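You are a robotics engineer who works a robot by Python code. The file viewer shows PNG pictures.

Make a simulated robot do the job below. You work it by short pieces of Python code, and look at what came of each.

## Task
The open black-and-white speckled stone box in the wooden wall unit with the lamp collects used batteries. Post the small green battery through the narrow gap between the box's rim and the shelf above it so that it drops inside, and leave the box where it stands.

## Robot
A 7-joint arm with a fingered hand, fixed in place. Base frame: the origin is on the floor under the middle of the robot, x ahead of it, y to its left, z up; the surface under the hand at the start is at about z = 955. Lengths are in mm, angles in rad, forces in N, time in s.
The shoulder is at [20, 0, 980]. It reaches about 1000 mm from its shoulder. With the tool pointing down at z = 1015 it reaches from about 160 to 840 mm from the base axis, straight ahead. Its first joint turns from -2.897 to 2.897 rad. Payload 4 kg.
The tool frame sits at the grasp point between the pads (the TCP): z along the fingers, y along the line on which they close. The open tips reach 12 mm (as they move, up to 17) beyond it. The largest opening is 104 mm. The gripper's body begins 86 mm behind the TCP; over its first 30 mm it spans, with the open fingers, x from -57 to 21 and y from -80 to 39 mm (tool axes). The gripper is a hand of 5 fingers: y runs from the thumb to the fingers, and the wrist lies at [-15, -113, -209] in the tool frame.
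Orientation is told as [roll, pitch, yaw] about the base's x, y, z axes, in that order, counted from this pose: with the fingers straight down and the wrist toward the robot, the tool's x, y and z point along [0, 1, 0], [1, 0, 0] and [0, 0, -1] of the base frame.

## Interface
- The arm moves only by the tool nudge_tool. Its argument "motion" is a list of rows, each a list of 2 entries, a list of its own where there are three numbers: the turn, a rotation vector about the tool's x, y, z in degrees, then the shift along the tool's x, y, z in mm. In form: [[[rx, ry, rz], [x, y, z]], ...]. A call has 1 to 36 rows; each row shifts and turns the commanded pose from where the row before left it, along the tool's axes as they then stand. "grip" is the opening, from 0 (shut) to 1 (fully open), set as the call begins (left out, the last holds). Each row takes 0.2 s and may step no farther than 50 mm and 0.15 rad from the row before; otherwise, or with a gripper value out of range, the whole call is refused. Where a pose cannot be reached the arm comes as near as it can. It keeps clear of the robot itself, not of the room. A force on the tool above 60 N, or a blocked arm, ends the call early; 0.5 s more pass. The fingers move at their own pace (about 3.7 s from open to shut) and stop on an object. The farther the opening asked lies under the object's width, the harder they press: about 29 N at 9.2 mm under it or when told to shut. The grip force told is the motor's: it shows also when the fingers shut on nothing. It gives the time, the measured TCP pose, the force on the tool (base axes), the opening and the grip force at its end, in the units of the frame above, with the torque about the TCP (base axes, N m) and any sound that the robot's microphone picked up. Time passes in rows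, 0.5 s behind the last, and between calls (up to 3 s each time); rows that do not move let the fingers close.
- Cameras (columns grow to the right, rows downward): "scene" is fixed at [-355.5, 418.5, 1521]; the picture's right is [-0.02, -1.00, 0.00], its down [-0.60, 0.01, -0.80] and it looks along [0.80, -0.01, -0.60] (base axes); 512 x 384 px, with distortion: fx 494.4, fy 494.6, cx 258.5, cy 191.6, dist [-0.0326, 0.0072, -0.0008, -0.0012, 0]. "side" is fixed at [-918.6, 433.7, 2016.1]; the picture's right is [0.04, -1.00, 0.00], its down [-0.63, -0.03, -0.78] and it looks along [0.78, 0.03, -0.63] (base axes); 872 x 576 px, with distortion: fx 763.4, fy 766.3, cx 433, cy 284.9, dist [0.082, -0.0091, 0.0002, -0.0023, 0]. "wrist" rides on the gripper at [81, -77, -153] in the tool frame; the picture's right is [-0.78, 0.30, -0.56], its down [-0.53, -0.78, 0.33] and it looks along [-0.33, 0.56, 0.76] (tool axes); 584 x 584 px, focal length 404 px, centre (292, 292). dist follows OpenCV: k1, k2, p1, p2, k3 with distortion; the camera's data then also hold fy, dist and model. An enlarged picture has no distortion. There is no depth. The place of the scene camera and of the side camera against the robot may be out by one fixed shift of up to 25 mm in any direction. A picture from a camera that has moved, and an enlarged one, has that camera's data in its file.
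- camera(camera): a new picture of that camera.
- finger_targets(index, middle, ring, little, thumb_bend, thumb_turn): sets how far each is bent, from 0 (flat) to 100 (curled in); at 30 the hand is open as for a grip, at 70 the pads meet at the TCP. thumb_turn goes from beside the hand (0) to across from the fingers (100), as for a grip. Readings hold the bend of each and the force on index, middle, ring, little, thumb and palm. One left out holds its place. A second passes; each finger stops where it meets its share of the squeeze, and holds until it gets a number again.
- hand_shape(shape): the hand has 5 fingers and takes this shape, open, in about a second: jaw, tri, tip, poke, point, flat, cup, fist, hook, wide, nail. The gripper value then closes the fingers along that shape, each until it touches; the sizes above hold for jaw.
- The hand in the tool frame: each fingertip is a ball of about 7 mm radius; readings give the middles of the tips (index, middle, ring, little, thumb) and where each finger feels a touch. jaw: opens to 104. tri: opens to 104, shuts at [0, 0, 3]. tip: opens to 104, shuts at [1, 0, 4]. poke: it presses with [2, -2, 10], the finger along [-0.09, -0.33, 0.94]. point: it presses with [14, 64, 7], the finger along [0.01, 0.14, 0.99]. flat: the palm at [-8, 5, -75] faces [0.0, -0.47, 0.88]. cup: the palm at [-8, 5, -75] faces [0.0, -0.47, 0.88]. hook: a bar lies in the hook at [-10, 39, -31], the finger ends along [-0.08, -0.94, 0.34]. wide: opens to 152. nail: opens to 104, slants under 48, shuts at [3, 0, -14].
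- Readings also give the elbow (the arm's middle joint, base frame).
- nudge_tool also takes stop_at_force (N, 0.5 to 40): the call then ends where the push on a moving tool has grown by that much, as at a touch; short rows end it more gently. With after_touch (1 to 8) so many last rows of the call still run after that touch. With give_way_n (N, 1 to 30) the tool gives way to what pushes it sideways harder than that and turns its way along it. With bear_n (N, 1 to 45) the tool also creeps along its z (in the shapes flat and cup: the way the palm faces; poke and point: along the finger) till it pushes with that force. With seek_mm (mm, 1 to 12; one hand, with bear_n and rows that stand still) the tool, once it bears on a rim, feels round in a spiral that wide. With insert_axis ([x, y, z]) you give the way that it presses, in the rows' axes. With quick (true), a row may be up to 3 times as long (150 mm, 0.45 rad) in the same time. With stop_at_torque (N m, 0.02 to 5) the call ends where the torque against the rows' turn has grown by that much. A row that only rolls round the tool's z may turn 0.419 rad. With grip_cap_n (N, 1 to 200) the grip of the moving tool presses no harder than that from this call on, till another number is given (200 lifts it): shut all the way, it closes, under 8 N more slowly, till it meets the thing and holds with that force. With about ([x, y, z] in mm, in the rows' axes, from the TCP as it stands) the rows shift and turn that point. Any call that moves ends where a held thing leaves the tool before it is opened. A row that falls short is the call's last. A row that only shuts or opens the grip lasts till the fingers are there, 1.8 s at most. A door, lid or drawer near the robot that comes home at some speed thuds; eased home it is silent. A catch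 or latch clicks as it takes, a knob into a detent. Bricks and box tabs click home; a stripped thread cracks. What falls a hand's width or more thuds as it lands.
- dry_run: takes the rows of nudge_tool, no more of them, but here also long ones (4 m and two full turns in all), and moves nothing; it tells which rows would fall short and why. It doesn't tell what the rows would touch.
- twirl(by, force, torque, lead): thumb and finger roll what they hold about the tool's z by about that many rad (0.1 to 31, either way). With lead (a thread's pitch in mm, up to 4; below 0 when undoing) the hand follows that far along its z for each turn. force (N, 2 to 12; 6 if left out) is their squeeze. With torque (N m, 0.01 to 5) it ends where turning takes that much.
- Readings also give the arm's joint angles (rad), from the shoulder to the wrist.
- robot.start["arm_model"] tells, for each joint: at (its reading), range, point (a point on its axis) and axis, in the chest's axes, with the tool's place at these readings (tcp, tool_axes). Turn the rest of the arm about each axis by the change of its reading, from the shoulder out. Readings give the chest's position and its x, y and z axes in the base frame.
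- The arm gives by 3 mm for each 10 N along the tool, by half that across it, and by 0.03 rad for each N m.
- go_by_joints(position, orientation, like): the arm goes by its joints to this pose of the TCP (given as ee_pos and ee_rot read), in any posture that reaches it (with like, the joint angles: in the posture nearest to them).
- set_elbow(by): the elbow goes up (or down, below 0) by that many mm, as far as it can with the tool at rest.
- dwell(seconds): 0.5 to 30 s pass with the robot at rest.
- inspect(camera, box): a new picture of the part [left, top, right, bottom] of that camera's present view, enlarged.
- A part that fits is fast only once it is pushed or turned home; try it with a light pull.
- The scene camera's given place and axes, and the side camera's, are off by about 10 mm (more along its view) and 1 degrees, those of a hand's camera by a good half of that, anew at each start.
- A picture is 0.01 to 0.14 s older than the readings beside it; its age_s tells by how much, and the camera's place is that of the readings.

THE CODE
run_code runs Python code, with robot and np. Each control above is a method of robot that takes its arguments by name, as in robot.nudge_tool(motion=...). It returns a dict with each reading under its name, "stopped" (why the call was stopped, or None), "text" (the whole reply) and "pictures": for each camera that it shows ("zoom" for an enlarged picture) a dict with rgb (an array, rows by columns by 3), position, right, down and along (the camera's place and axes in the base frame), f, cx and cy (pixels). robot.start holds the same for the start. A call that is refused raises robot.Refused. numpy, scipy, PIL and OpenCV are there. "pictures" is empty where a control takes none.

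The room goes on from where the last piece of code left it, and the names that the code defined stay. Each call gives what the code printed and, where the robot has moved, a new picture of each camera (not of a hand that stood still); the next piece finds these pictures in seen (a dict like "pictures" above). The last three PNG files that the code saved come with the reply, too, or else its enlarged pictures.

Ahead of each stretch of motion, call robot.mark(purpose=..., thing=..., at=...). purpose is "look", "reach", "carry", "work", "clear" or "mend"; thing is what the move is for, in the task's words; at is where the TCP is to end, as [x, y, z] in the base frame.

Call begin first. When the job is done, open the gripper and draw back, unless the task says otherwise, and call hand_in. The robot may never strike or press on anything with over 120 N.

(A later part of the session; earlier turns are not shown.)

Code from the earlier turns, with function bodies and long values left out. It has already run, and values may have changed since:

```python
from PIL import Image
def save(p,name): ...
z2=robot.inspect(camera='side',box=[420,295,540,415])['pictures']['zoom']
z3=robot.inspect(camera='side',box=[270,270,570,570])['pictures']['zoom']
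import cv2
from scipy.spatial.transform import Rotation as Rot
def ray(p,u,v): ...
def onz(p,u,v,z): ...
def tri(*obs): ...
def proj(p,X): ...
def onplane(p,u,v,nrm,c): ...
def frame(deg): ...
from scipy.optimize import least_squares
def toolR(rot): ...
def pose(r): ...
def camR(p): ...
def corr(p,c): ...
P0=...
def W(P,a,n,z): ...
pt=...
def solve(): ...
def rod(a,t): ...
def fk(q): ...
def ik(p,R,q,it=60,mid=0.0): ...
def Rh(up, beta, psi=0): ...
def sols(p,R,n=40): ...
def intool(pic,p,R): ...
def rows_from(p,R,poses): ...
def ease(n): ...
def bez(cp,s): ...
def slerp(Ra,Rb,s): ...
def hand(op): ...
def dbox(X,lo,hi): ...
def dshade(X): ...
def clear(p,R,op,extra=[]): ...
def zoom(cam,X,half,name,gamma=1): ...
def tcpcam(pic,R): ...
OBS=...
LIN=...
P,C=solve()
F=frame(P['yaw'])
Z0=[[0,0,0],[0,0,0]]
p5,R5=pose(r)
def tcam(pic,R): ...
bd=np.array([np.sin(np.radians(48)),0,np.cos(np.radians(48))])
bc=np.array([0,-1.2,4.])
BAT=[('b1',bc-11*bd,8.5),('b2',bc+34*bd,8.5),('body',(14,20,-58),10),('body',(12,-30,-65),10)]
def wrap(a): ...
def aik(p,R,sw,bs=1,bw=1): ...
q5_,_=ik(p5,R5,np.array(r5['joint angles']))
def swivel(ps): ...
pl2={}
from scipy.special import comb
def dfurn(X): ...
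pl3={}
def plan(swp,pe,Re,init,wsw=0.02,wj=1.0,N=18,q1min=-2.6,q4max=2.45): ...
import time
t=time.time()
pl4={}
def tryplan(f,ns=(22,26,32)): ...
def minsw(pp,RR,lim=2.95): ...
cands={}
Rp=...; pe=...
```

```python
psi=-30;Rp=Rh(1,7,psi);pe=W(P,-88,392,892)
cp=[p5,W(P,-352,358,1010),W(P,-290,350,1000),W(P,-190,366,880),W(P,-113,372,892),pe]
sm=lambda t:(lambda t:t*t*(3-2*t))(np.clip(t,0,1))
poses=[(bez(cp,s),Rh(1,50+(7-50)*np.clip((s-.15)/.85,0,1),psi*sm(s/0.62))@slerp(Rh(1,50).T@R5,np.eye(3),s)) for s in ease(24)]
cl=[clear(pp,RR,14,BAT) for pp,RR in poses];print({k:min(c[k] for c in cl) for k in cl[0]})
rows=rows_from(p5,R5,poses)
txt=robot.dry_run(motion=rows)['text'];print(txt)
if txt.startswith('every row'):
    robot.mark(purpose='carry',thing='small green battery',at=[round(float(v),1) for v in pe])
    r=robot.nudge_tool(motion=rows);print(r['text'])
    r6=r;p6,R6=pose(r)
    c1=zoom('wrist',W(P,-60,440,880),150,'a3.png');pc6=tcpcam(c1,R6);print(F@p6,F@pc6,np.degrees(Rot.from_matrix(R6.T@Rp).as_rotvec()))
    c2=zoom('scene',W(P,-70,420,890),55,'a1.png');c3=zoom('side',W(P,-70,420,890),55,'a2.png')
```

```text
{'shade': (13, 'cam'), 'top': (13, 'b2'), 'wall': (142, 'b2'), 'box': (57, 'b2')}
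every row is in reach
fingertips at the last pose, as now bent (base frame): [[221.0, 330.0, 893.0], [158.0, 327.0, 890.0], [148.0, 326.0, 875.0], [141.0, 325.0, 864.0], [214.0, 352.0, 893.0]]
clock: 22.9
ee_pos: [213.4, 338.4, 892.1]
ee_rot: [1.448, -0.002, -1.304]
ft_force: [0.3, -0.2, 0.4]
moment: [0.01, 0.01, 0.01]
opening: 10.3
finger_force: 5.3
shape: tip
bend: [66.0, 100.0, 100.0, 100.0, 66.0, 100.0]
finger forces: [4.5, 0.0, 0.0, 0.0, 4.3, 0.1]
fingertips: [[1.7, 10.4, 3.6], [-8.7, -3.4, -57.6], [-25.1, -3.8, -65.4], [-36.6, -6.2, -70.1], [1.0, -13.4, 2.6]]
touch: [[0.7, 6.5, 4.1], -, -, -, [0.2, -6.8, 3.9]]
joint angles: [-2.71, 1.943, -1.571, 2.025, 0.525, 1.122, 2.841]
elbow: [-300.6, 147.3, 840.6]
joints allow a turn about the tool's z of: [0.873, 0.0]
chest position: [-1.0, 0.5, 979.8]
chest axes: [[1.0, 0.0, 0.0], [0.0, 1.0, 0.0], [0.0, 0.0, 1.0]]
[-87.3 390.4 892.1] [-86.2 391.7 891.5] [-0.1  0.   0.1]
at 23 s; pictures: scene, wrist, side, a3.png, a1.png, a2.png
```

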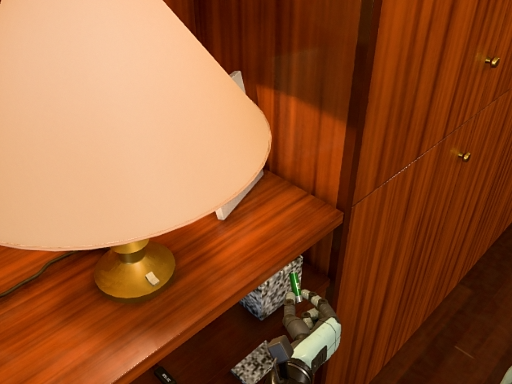

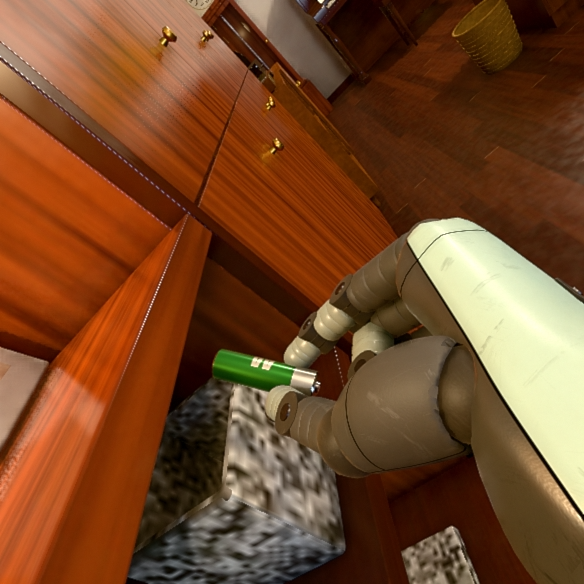

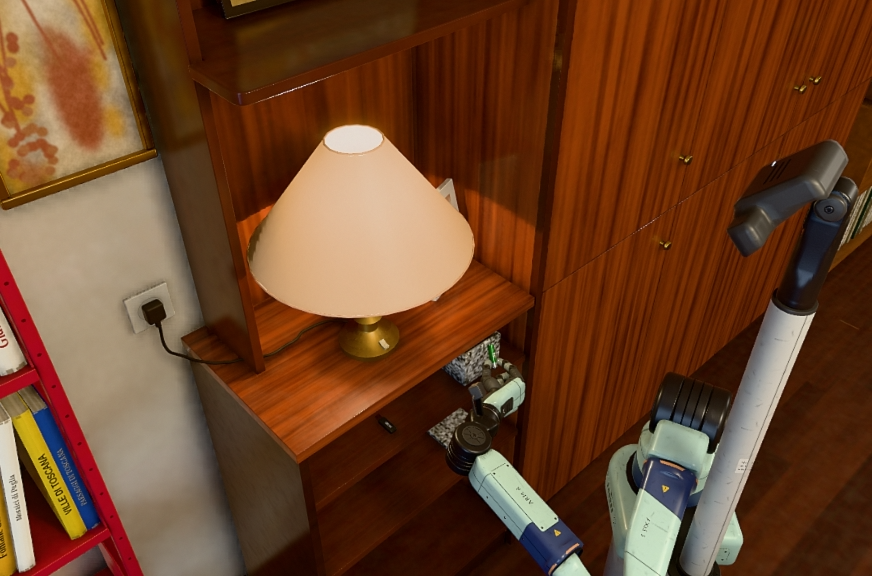

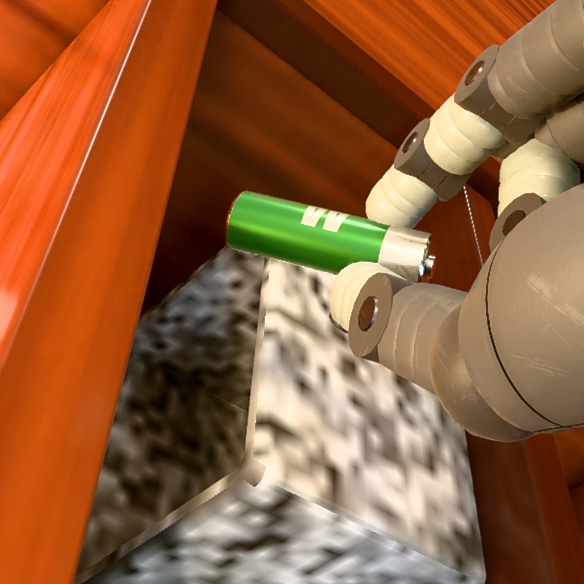

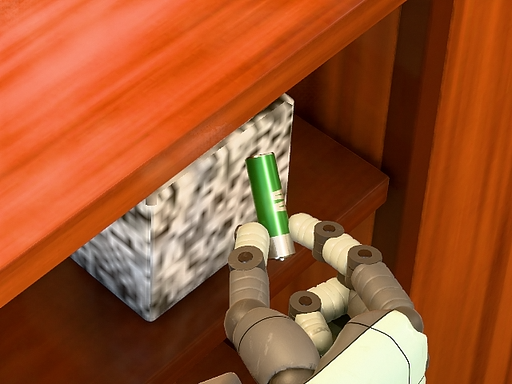

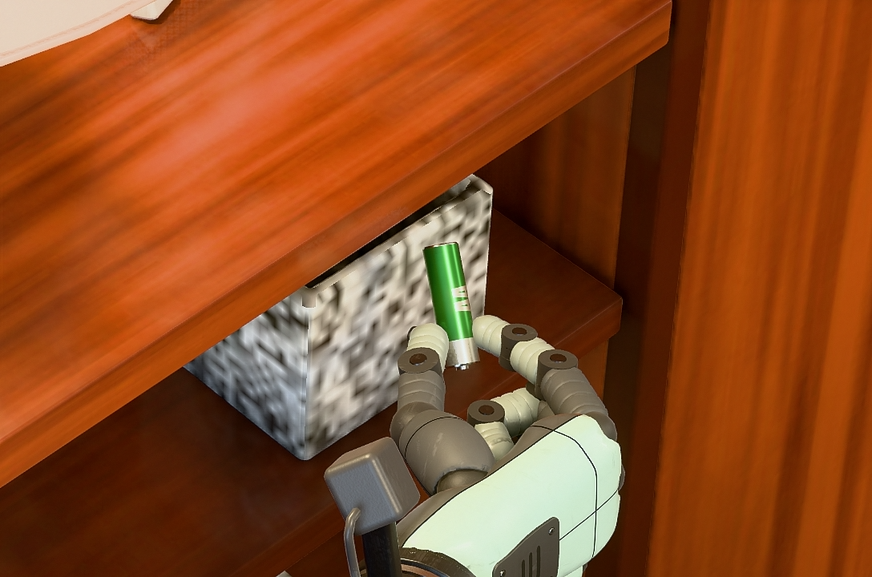

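```python
W6=seen['wrist']
print('pred',proj(corr(c1,C['wrist']),pt['flt'](P)),proj(corr(W6,C['wrist']),[pt[k](P) for k in ('flb','tc','tl')]))
P0.update(P)
feat=dict(hn=((-8,-1,-4),(423,261),(281,252),(462,362)),hf=((28,-2,29),(237,219),(261,158),(441,248)),hp=((13,29,-34),(478,73),(364,254),(558,358)),hd=((11,19,-12),(411,145),(329,228),(519,331)),ht=((9,-23,-16),(368,313),(245,258),(418,359)))
for k,(x0,uw,us,ud) in feat.items():
    for ax,v in zip('xyz',x0): P0[k+ax]=v
    pt[k]=(lambda k:lambda P:pc6+R6@np.array([P[k+'x'],P[k+'y'],P[k+'z']]))(k)
    OBS+=[('wrist',c1,k,*uw),('scene',c2,k,*us),('side',c3,k,*ud)]
OBS+=[('wrist',c1,'flt',256,480),('wrist',W6,'flb',345,551),('wrist',W6,'tc',188,213),('wrist',W6,'tl',212,234)]
LIN+=[('wrist',c1,'tl','ll',75,584),('wrist',c1,'tl','ll',140,318),('wrist',c1,'tc','lc',100,120),('wrist',c1,'flt','frt',270,262)]
P,C=solve();F=frame(P['yaw']);A_,N_,Z_=F
print(F@pc6,F@p6)
c=corr(c1,C['wrist']);print('rim',[F@onz(c,u,v,P['zB']) for u,v in [(252,455),(245,455),(269,270),(264,270),(150,543),(145,532),(225,249),(140,320),(80,580)]])
hn=np.array([P['hn'+a] for a in 'xyz']);hf=np.array([P['hf'+a] for a in 'xyz']);print(np.linalg.norm(hf-hn))
# lid size = box footprint
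cs=corr(z3,C['side']);zl=onplane(cs,626,311,F[0],P['aR'])[2]+8;print([F@onz(cs,u,v,zl) for u,v in [(498,350),(561,304),(514,266),(449,313)]])
```

```text
pred [[261.3 474.8]] [[344.9 550.3]
 [187.7 212.9]
 [211.5 232.4]]
cost 32.37445291929812 max 3.9241042290687385 159
{'scene': array([ 12.3, -12.6,  21.4,  -0.1,  -0.7,  -0.6]), 'side': array([21.5, -3.8, -8.9, -0.2, -0.3,  0.1]), 'wrist': array([-2.9, -3. ,  3.1,  0.6,  0. , -0.3])}
{'yaw': ((-44.9), (0.1)), 'aR': ((76.4), (2.1)), 'aL': ((-546.3), (1.6)), 'nF': ((431.3), (0.7)), 'zT': ((954.0), (0.9)), 'th': ((23.8), (0.5)), 'nS': ((440.6), (1.0)), 'zS': ((775.2), (1.4)), 'bL': ((-98.3), (2.0)), 'bR': ((8.6), (2.2)), 'nBL': ((466.5), (1.1)), 'nBR': ((463.7), (1.1)), 'zB': ((868.0), (1.3)), 'b1a': ((-356.8), (1.5)), 'b1n': ((462.3), (0.8)), 'b2a': ((-357.1), (1.5)), 'b2n': ((510.2), (0.9)), 'la': ((-271.5), (2.0)), 'ln': ((570.8), (2.3)), 'lr': ((61.7), (0.8)), 'lz': ((964.5), (2.6)), 'sr': ((206.9), (1.1)), 'sz': ((1197.5), (2.0)), 'tr': ((51.8), (1.2)), 'tz': ((1410.0), (2.1)), 'oa': ((-271.7), (2.1)), 'on': ((516.4), (1.8)), 'oz': ((977.1), (2.1)), 'fa': ((-90.6), (2.0)), 'fn': ((567.3), (1.4)), 'hnx': ((-7.8), (2.2)), 'hny': ((0.5), (1.6)), 'hnz': ((-0.4), (3.0)), 'hfx': ((29.3), (1.2)), 'hfy': ((-1.8), (1.1)), 'hfz': ((27.1), (1.9)), 'hpx': ((12.6), (1.3)), 'hpy': ((29.1), (1.4)), 'hpz': ((-33.3), (1.7)), 'hdx': ((8.7), (1.4)), 'hdy': ((21.2), (1.3)), 'hdz': ((-7.6), (1.9)), 'htx': ((11.2), (1.7)), 'hty': ((-23.5), (1.2)), 'htz': ((-17.7), (2.5))}
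[-86.3 391.7 891.5] [-87.4 390.4 892.1]
rim [array([-90.2, 469.5, 868. ]), array([-88.7, 472.6, 868. ]), array([-22.4, 468.3, 868. ]), array([-20.3, 471.1, 868. ]), array([-95.7, 513.4, 868. ]), array([-91. , 517.2, 868. ]), array([  9.8, 497.1, 868. ]), array([ 10.3, 552.1, 868. ]), array([-92. , 549.5, 868. ])]
46.2792390370038
[array([-95.1, 504. , 515.7]), array([ 17.4, 502.4, 515.7]), array([ 18.3, 591.5, 515.7]), array([-100.2,  590.9,  515.7])]
at 23 s; pictures: none, as the robot has not moved
```

```python
bd=(hf-hn)/np.linalg.norm(hf-hn)
BAT=[('b1',hn+1.5*bd,7.5),('b2',hf-1*bd,7.5),('body',(14,20,-58),10),('body',(10,-32,-65),10),('body',(11,-45,-85),11)]
off=pc6-p6
pf=W(P,-51,481,890)-off;Rf=Rh(1,7,-23)
poses=[(p6+(pf-p6)*s,slerp(R6,Rf,s)) for s in np.linspace(0,1,19)[1:]]
cl=[clear(pp+off,RR,12,BAT) for pp,RR in poses];print({k:min(c[k] for c in cl) for k in cl[0]})
rows=rows_from(p6,R6,poses)
txt=robot.dry_run(motion=rows)['text'];print(txt)
if txt.startswith('every row') and min(min(c[k][0] for c in cl) for k in cl[0])>=5:
    robot.mark(purpose='carry',thing='small green battery',at=[round(float(v),1) for v in pf])
    r=robot.nudge_tool(motion=rows,stop_at_force=3);print(r['text'])
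    r7=r;p7,R7=pose(r)
    d1=zoom('wrist',p7,130,'a3.png',0.8);pc7=tcpcam(d1,R7);print(F@p7,F@pc7)
    d2=zoom('scene',W(P,-50,460,880),55,'a1.png');d3=zoom('side',W(P,-50,460,880),55,'a2.png')
```

```text
{'shade': (174, 'cam'), 'top': (6, 'b2'), 'wall': (100, 'm'), 'box': (7, 'r')}
every row is in reach
fingertips at the last pose, as now bent (base frame): [[310.0, 369.0, 892.0], [248.0, 359.0, 889.0], [238.0, 356.0, 875.0], [232.0, 355.0, 863.0], [300.0, 391.0, 892.0]]
clock: 27.2
ee_pos: [302.8, 378.5, 892.1]
ee_rot: [1.45, 0.004, -1.184]
ft_force: [-0.9, 0.1, 0.5]
moment: [-0.01, 0.0, 0.02]
opening: 10.3
finger_force: 5.7
shape: tip
bend: [66.0, 100.0, 100.0, 100.0, 66.0, 100.0]
finger forces: [4.5, 0.0, 0.0, 0.0, 4.3, 0.0]
fingertips: [[1.7, 10.4, 3.6], [-8.7, -3.4, -57.6], [-25.1, -3.8, -65.4], [-36.6, -6.2, -70.1], [1.0, -13.4, 2.6]]
touch: [[0.9, 6.3, 3.7], -, -, -, [0.4, -7.4, 4.4]]
joint angles: [-2.482, 1.927, -1.574, 1.99, 0.607, 0.812, 2.773]
elbow: [-259.6, 219.5, 847.8]
joints allow a turn about the tool's z of: [2.793, -1.047]
chest position: [-1.0, 0.5, 979.8]
chest axes: [[1.0, 0.0, 0.0], [0.0, 1.0, 0.0], [0.0, 0.0, 1.0]]
[-52.3 481.9 892.1] [-49.2 481.1 890.8]
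at 27 s; pictures: scene, wrist, side, a3.png, a1.png, a2.png
```

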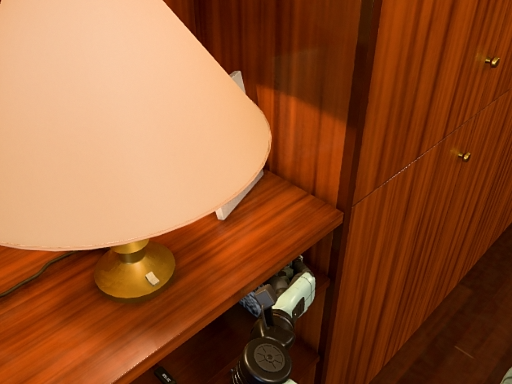

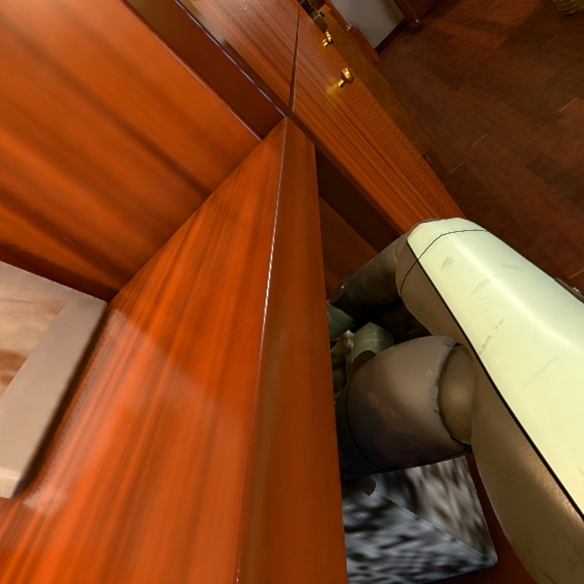

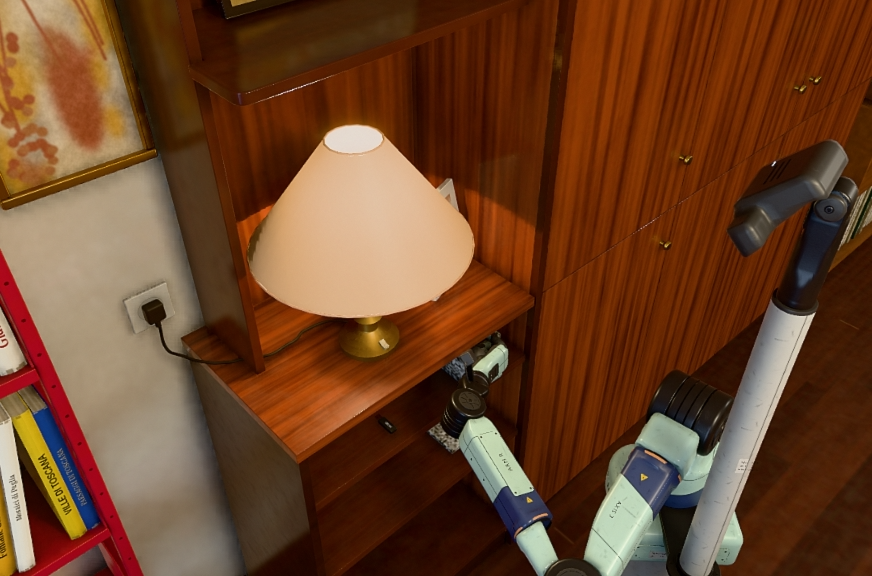

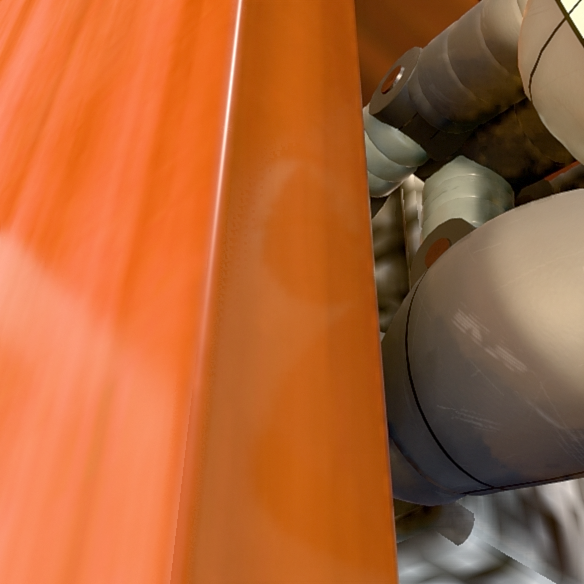

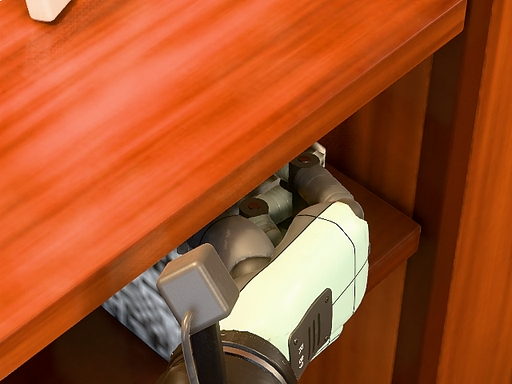

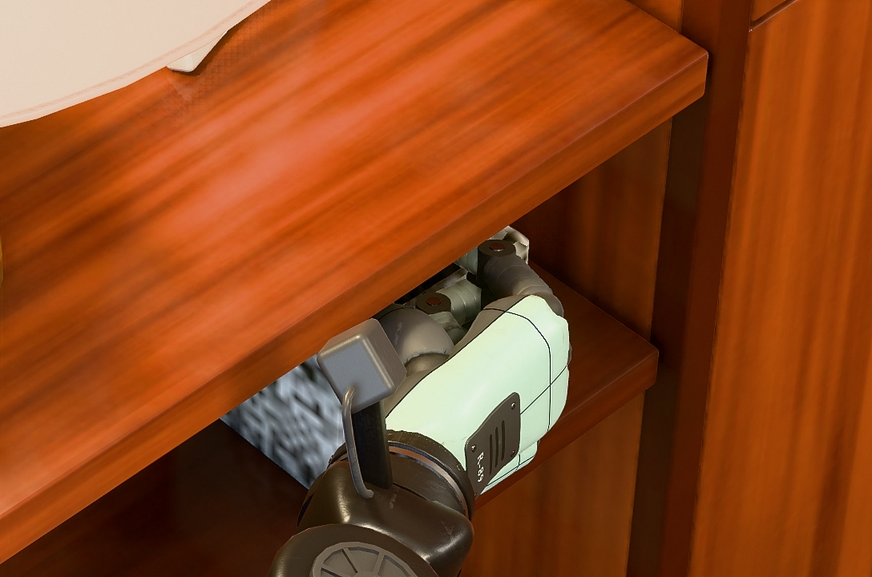

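```python
c=corr(d1,C['wrist']);rim=F@onz(c,403,200,P['zB']);print('rim inner',rim,'corner',F@onz(c,470,535,P['zB']))
cen=F@(pc7+R7@(hn+hf)/2);print('battery',F@(pc7+R7@hn),cen,F@(pc7+R7@hf))
if cen[1]-rim[1]>15:
    robot.mark(purpose='clear',thing='small green battery',at=[round(float(v),1) for v in p7])
    r=robot.nudge_tool(motion=[Z0],grip=0.3);print(r['text'])
    r8=r;p8,R8=pose(r)
    e1=zoom('wrist',p8,130,'a3.png',0.7)
```

```text
rim inner [-16.2 470.1 868. ] corner [-97.1 464.7 868. ]
battery [-49.3 479.7 883.1] [-44.1 494.7 899.9] [-38.8 509.8 916.6]
clock: 28.9
ee_pos: [302.6, 378.5, 892.1]
ee_rot: [1.45, 0.002, -1.184]
ft_force: [0.1, 0.3, 0.6]
mean force: [0.11, 0.03, -0.13]
moment: [0.03, 0.0, -0.01]
opening: 30.4
finger_force: 0.1
shape: tip
bend: [57.0, 94.0, 95.0, 96.0, 58.0, 100.0]
finger forces: [0.0, 0.0, 0.0, 0.0, 0.1, 0.0]
fingertips: [[-0.3, 23.2, 4.3], [-8.6, -4.0, -48.2], [-25.0, -7.3, -55.7], [-36.7, -8.9, -61.8], [0.9, -23.5, 2.9]]
joint angles: [-2.482, 1.927, -1.573, 1.991, 0.606, 0.812, 2.773]
elbow: [-259.6, 219.5, 847.8]
joints allow a turn about the tool's z of: [2.793, -1.047]
chest position: [-1.0, 0.5, 979.8]
chest axes: [[1.0, 0.0, 0.0], [0.0, 1.0, 0.0], [0.0, 0.0, 1.0]]
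at 29 s; pictures: scene, wrist, side, a3.png
```

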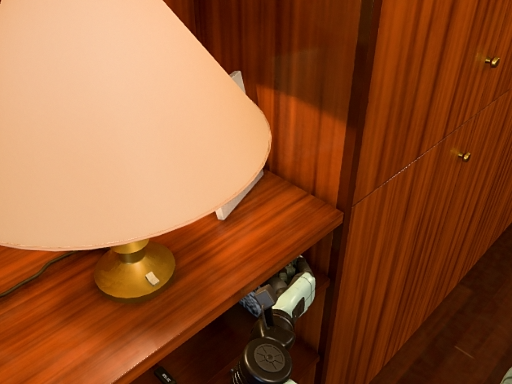

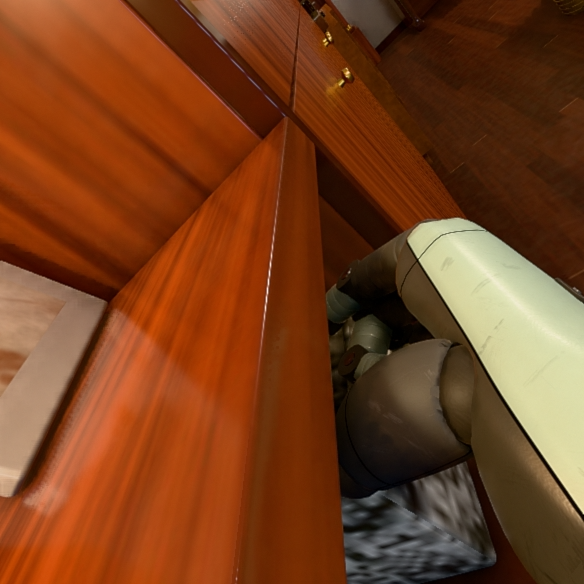

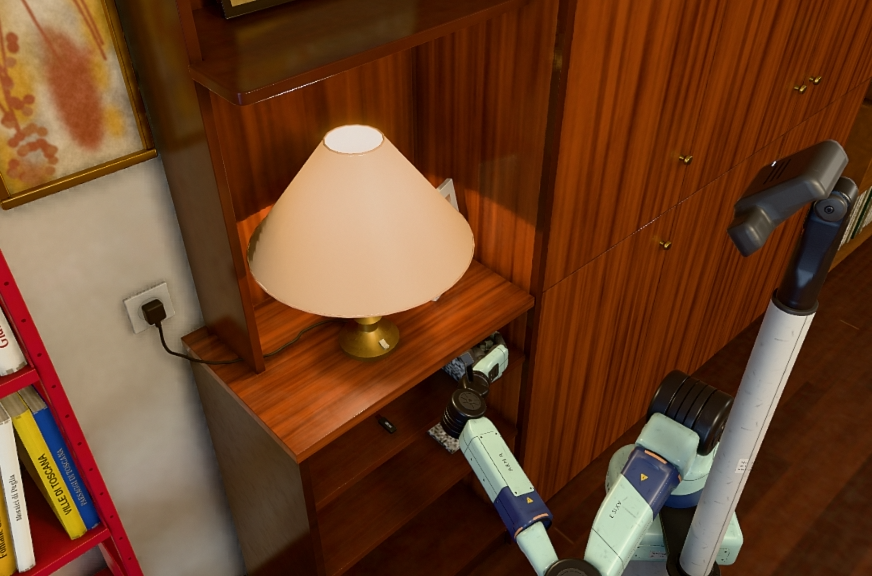

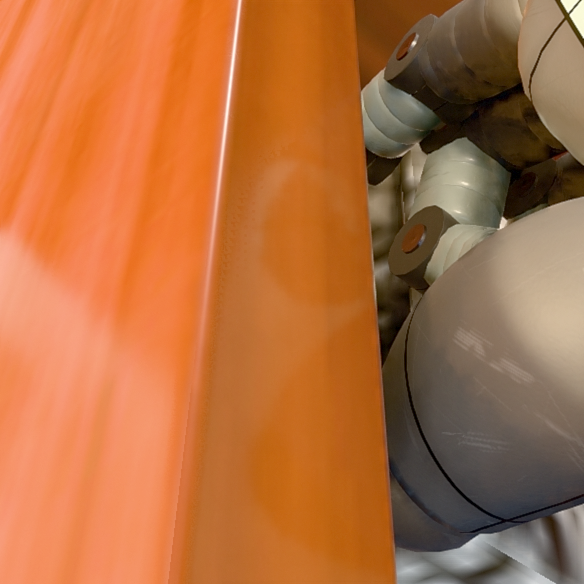

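```python
pb=W(P,-125,365,893);Rb=Rh(1,7,-36)
cp=[p8,W(P,-75,420,892),pb]
poses=[(bez(cp,s),slerp(R8,Rb,s)) for s in ease(13)]
cl=[clear(pp+pc7-p7,RR,min(104,30+6*(i+2)),BAT[2:]) for i,(pp,RR) in enumerate(poses)];print({k:min(c[k] for c in cl) for k in cl[0]})
rows=rows_from(p8,R8,poses)
txt=robot.dry_run(motion=rows)['text'];print(txt)
if txt.startswith('every row') and min(min(c[k][0] for c in cl) for k in cl[0])>=5:
    robot.mark(purpose='clear',thing='speckled stone box',at=[round(float(v),1) for v in pb])
    r=robot.nudge_tool(motion=rows,grip=1.0);print(r['text'])
    r9=r;p9,R9=pose(r)
    f1=zoom('wrist',W(P,-50,480,850),140,'a3.png',0.7)
    f2=zoom('scene',W(P,-50,460,820),70,'a1.png',0.8);f3=zoom('side',W(P,-120,440,600),150,'a2.png',0.7)
```

```text
{'shade': (173, 'cam'), 'top': (10, 'body'), 'wall': (92, 'it'), 'box': (9, 'r')}
every row is in reach
fingertips at the last pose, as now bent (base frame): [[176.0, 324.0, 892.0], [120.0, 342.0, 890.0], [110.0, 344.0, 875.0], [102.0, 345.0, 864.0], [168.0, 370.0, 892.0]]
clock: 32.3
ee_pos: [168.9, 346.2, 892.0]
ee_rot: [1.45, 0.003, -1.409]
ft_force: [-0.1, 0.2, 0.0]
moment: [0.0, 0.04, -0.01]
opening: 103.5
finger_force: 0.0
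shape: tip
bend: [30.0, 93.0, 95.0, 96.0, 33.0, 97.0]
finger forces: [0.0, 0.1, 0.0, 0.0, 0.0, 0.0]
fingertips: [[0.0, 57.8, 1.7], [-8.6, -4.0, -48.2], [-25.0, -6.8, -55.2], [-37.0, -8.2, -60.8], [-0.1, -59.2, 2.0]]
joint angles: [-2.724, 1.981, -1.644, 1.913, 0.511, 1.375, 2.848]
elbow: [-299.0, 141.9, 830.3]
joints allow a turn about the tool's z of: [0.524, 0.0]
chest position: [-1.0, 0.5, 979.8]
chest axes: [[1.0, 0.0, 0.0], [0.0, 1.0, 0.0], [0.0, 0.0, 1.0]]
at 32 s; pictures: scene, wrist, side, a3.png, a1.png, a2.png
```

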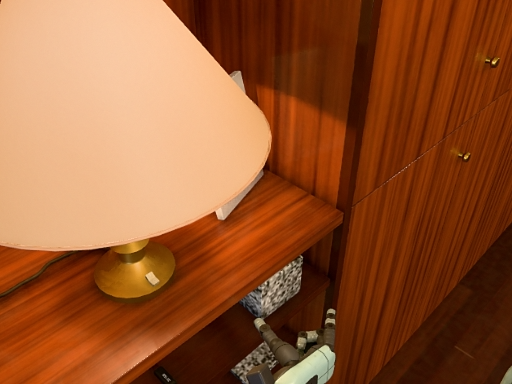

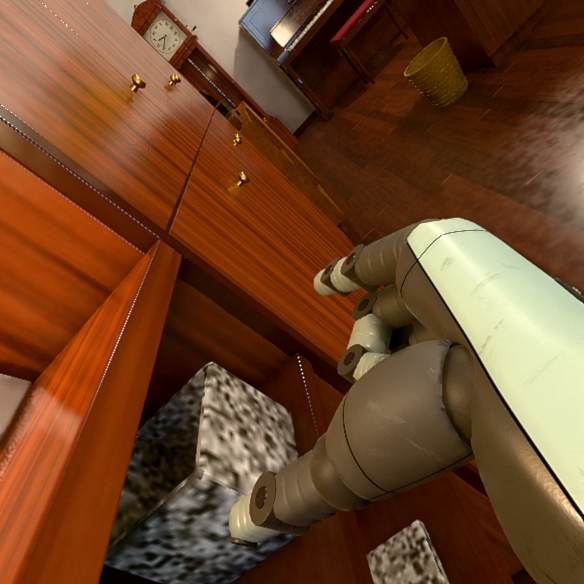

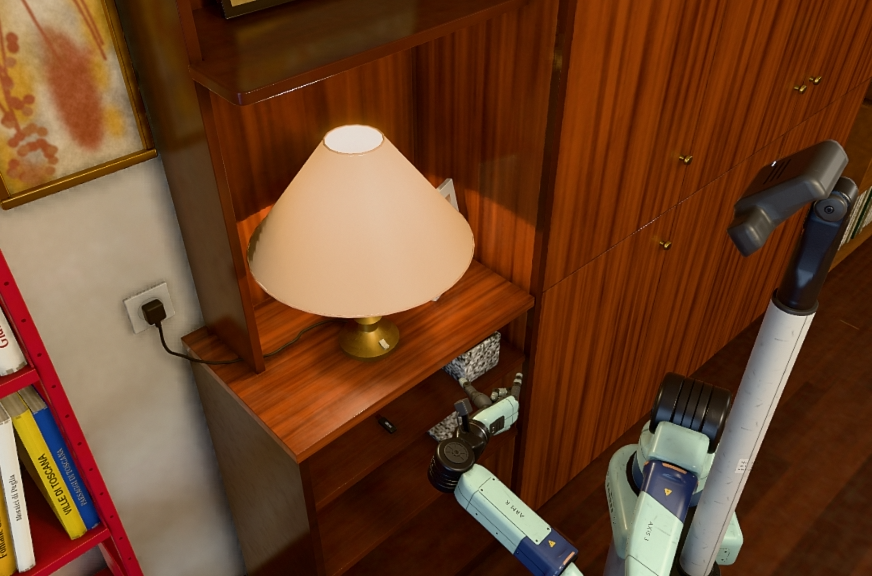

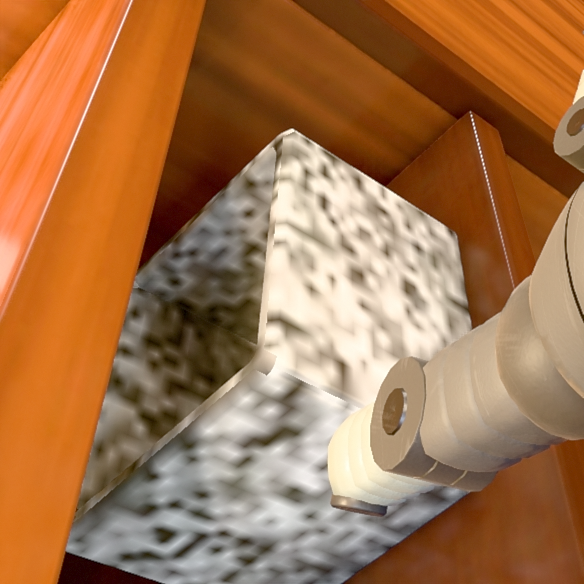

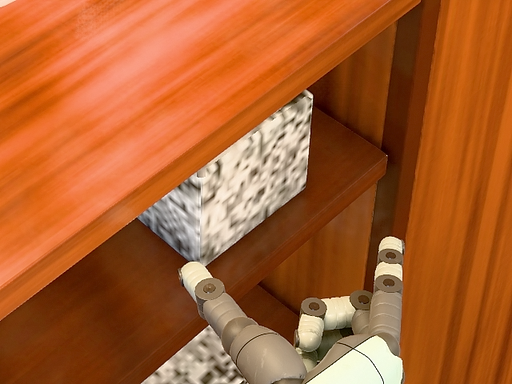

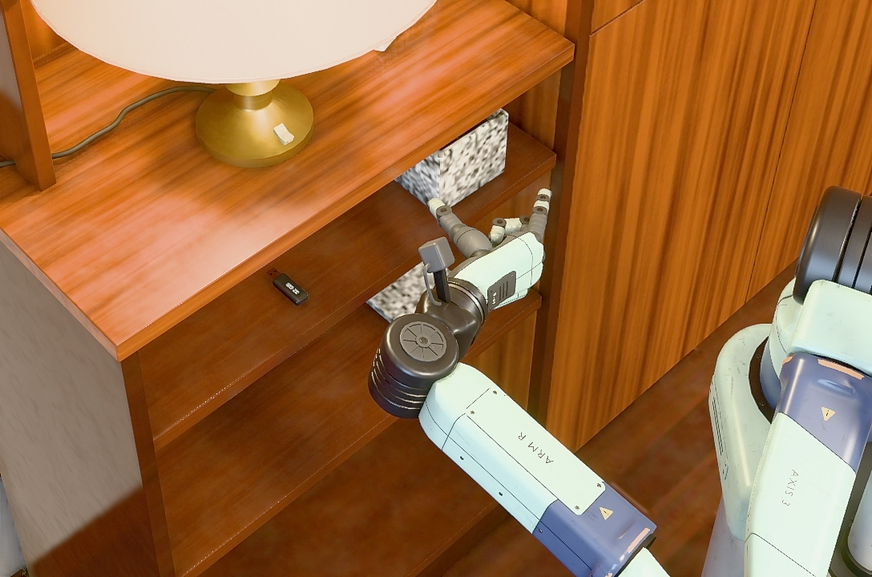

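```python
g=robot.inspect(camera='side',box=[420,295,540,415])['pictures']['zoom']
gr=lambda p:cv2.cvtColor(np.asarray(p['rgb']).astype(np.uint8),cv2.COLOR_RGB2GRAY)
m=cv2.matchTemplate(gr(g),gr(z2)[200:340,380:540],cv2.TM_CCOEFF_NORMED);print(cv2.minMaxLoc(m)[1::2],'(start at 380,200)')
Image.fromarray(np.hstack([z2['rgb'][:,200:700],g['rgb'][:,200:700]]).astype(np.uint8)).save('cmp.png')
```

```text
(0.9872829914093018, (380, 200)) (start at 380,200)
at 32 s; pictures: cmp.png
```

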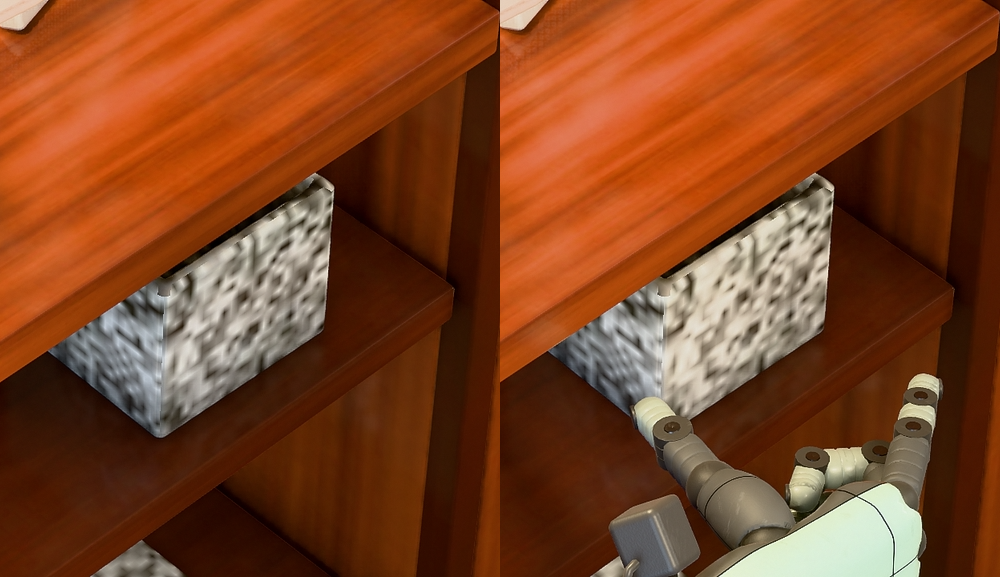

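Request:
hand_in()

```text
Handed in.
```

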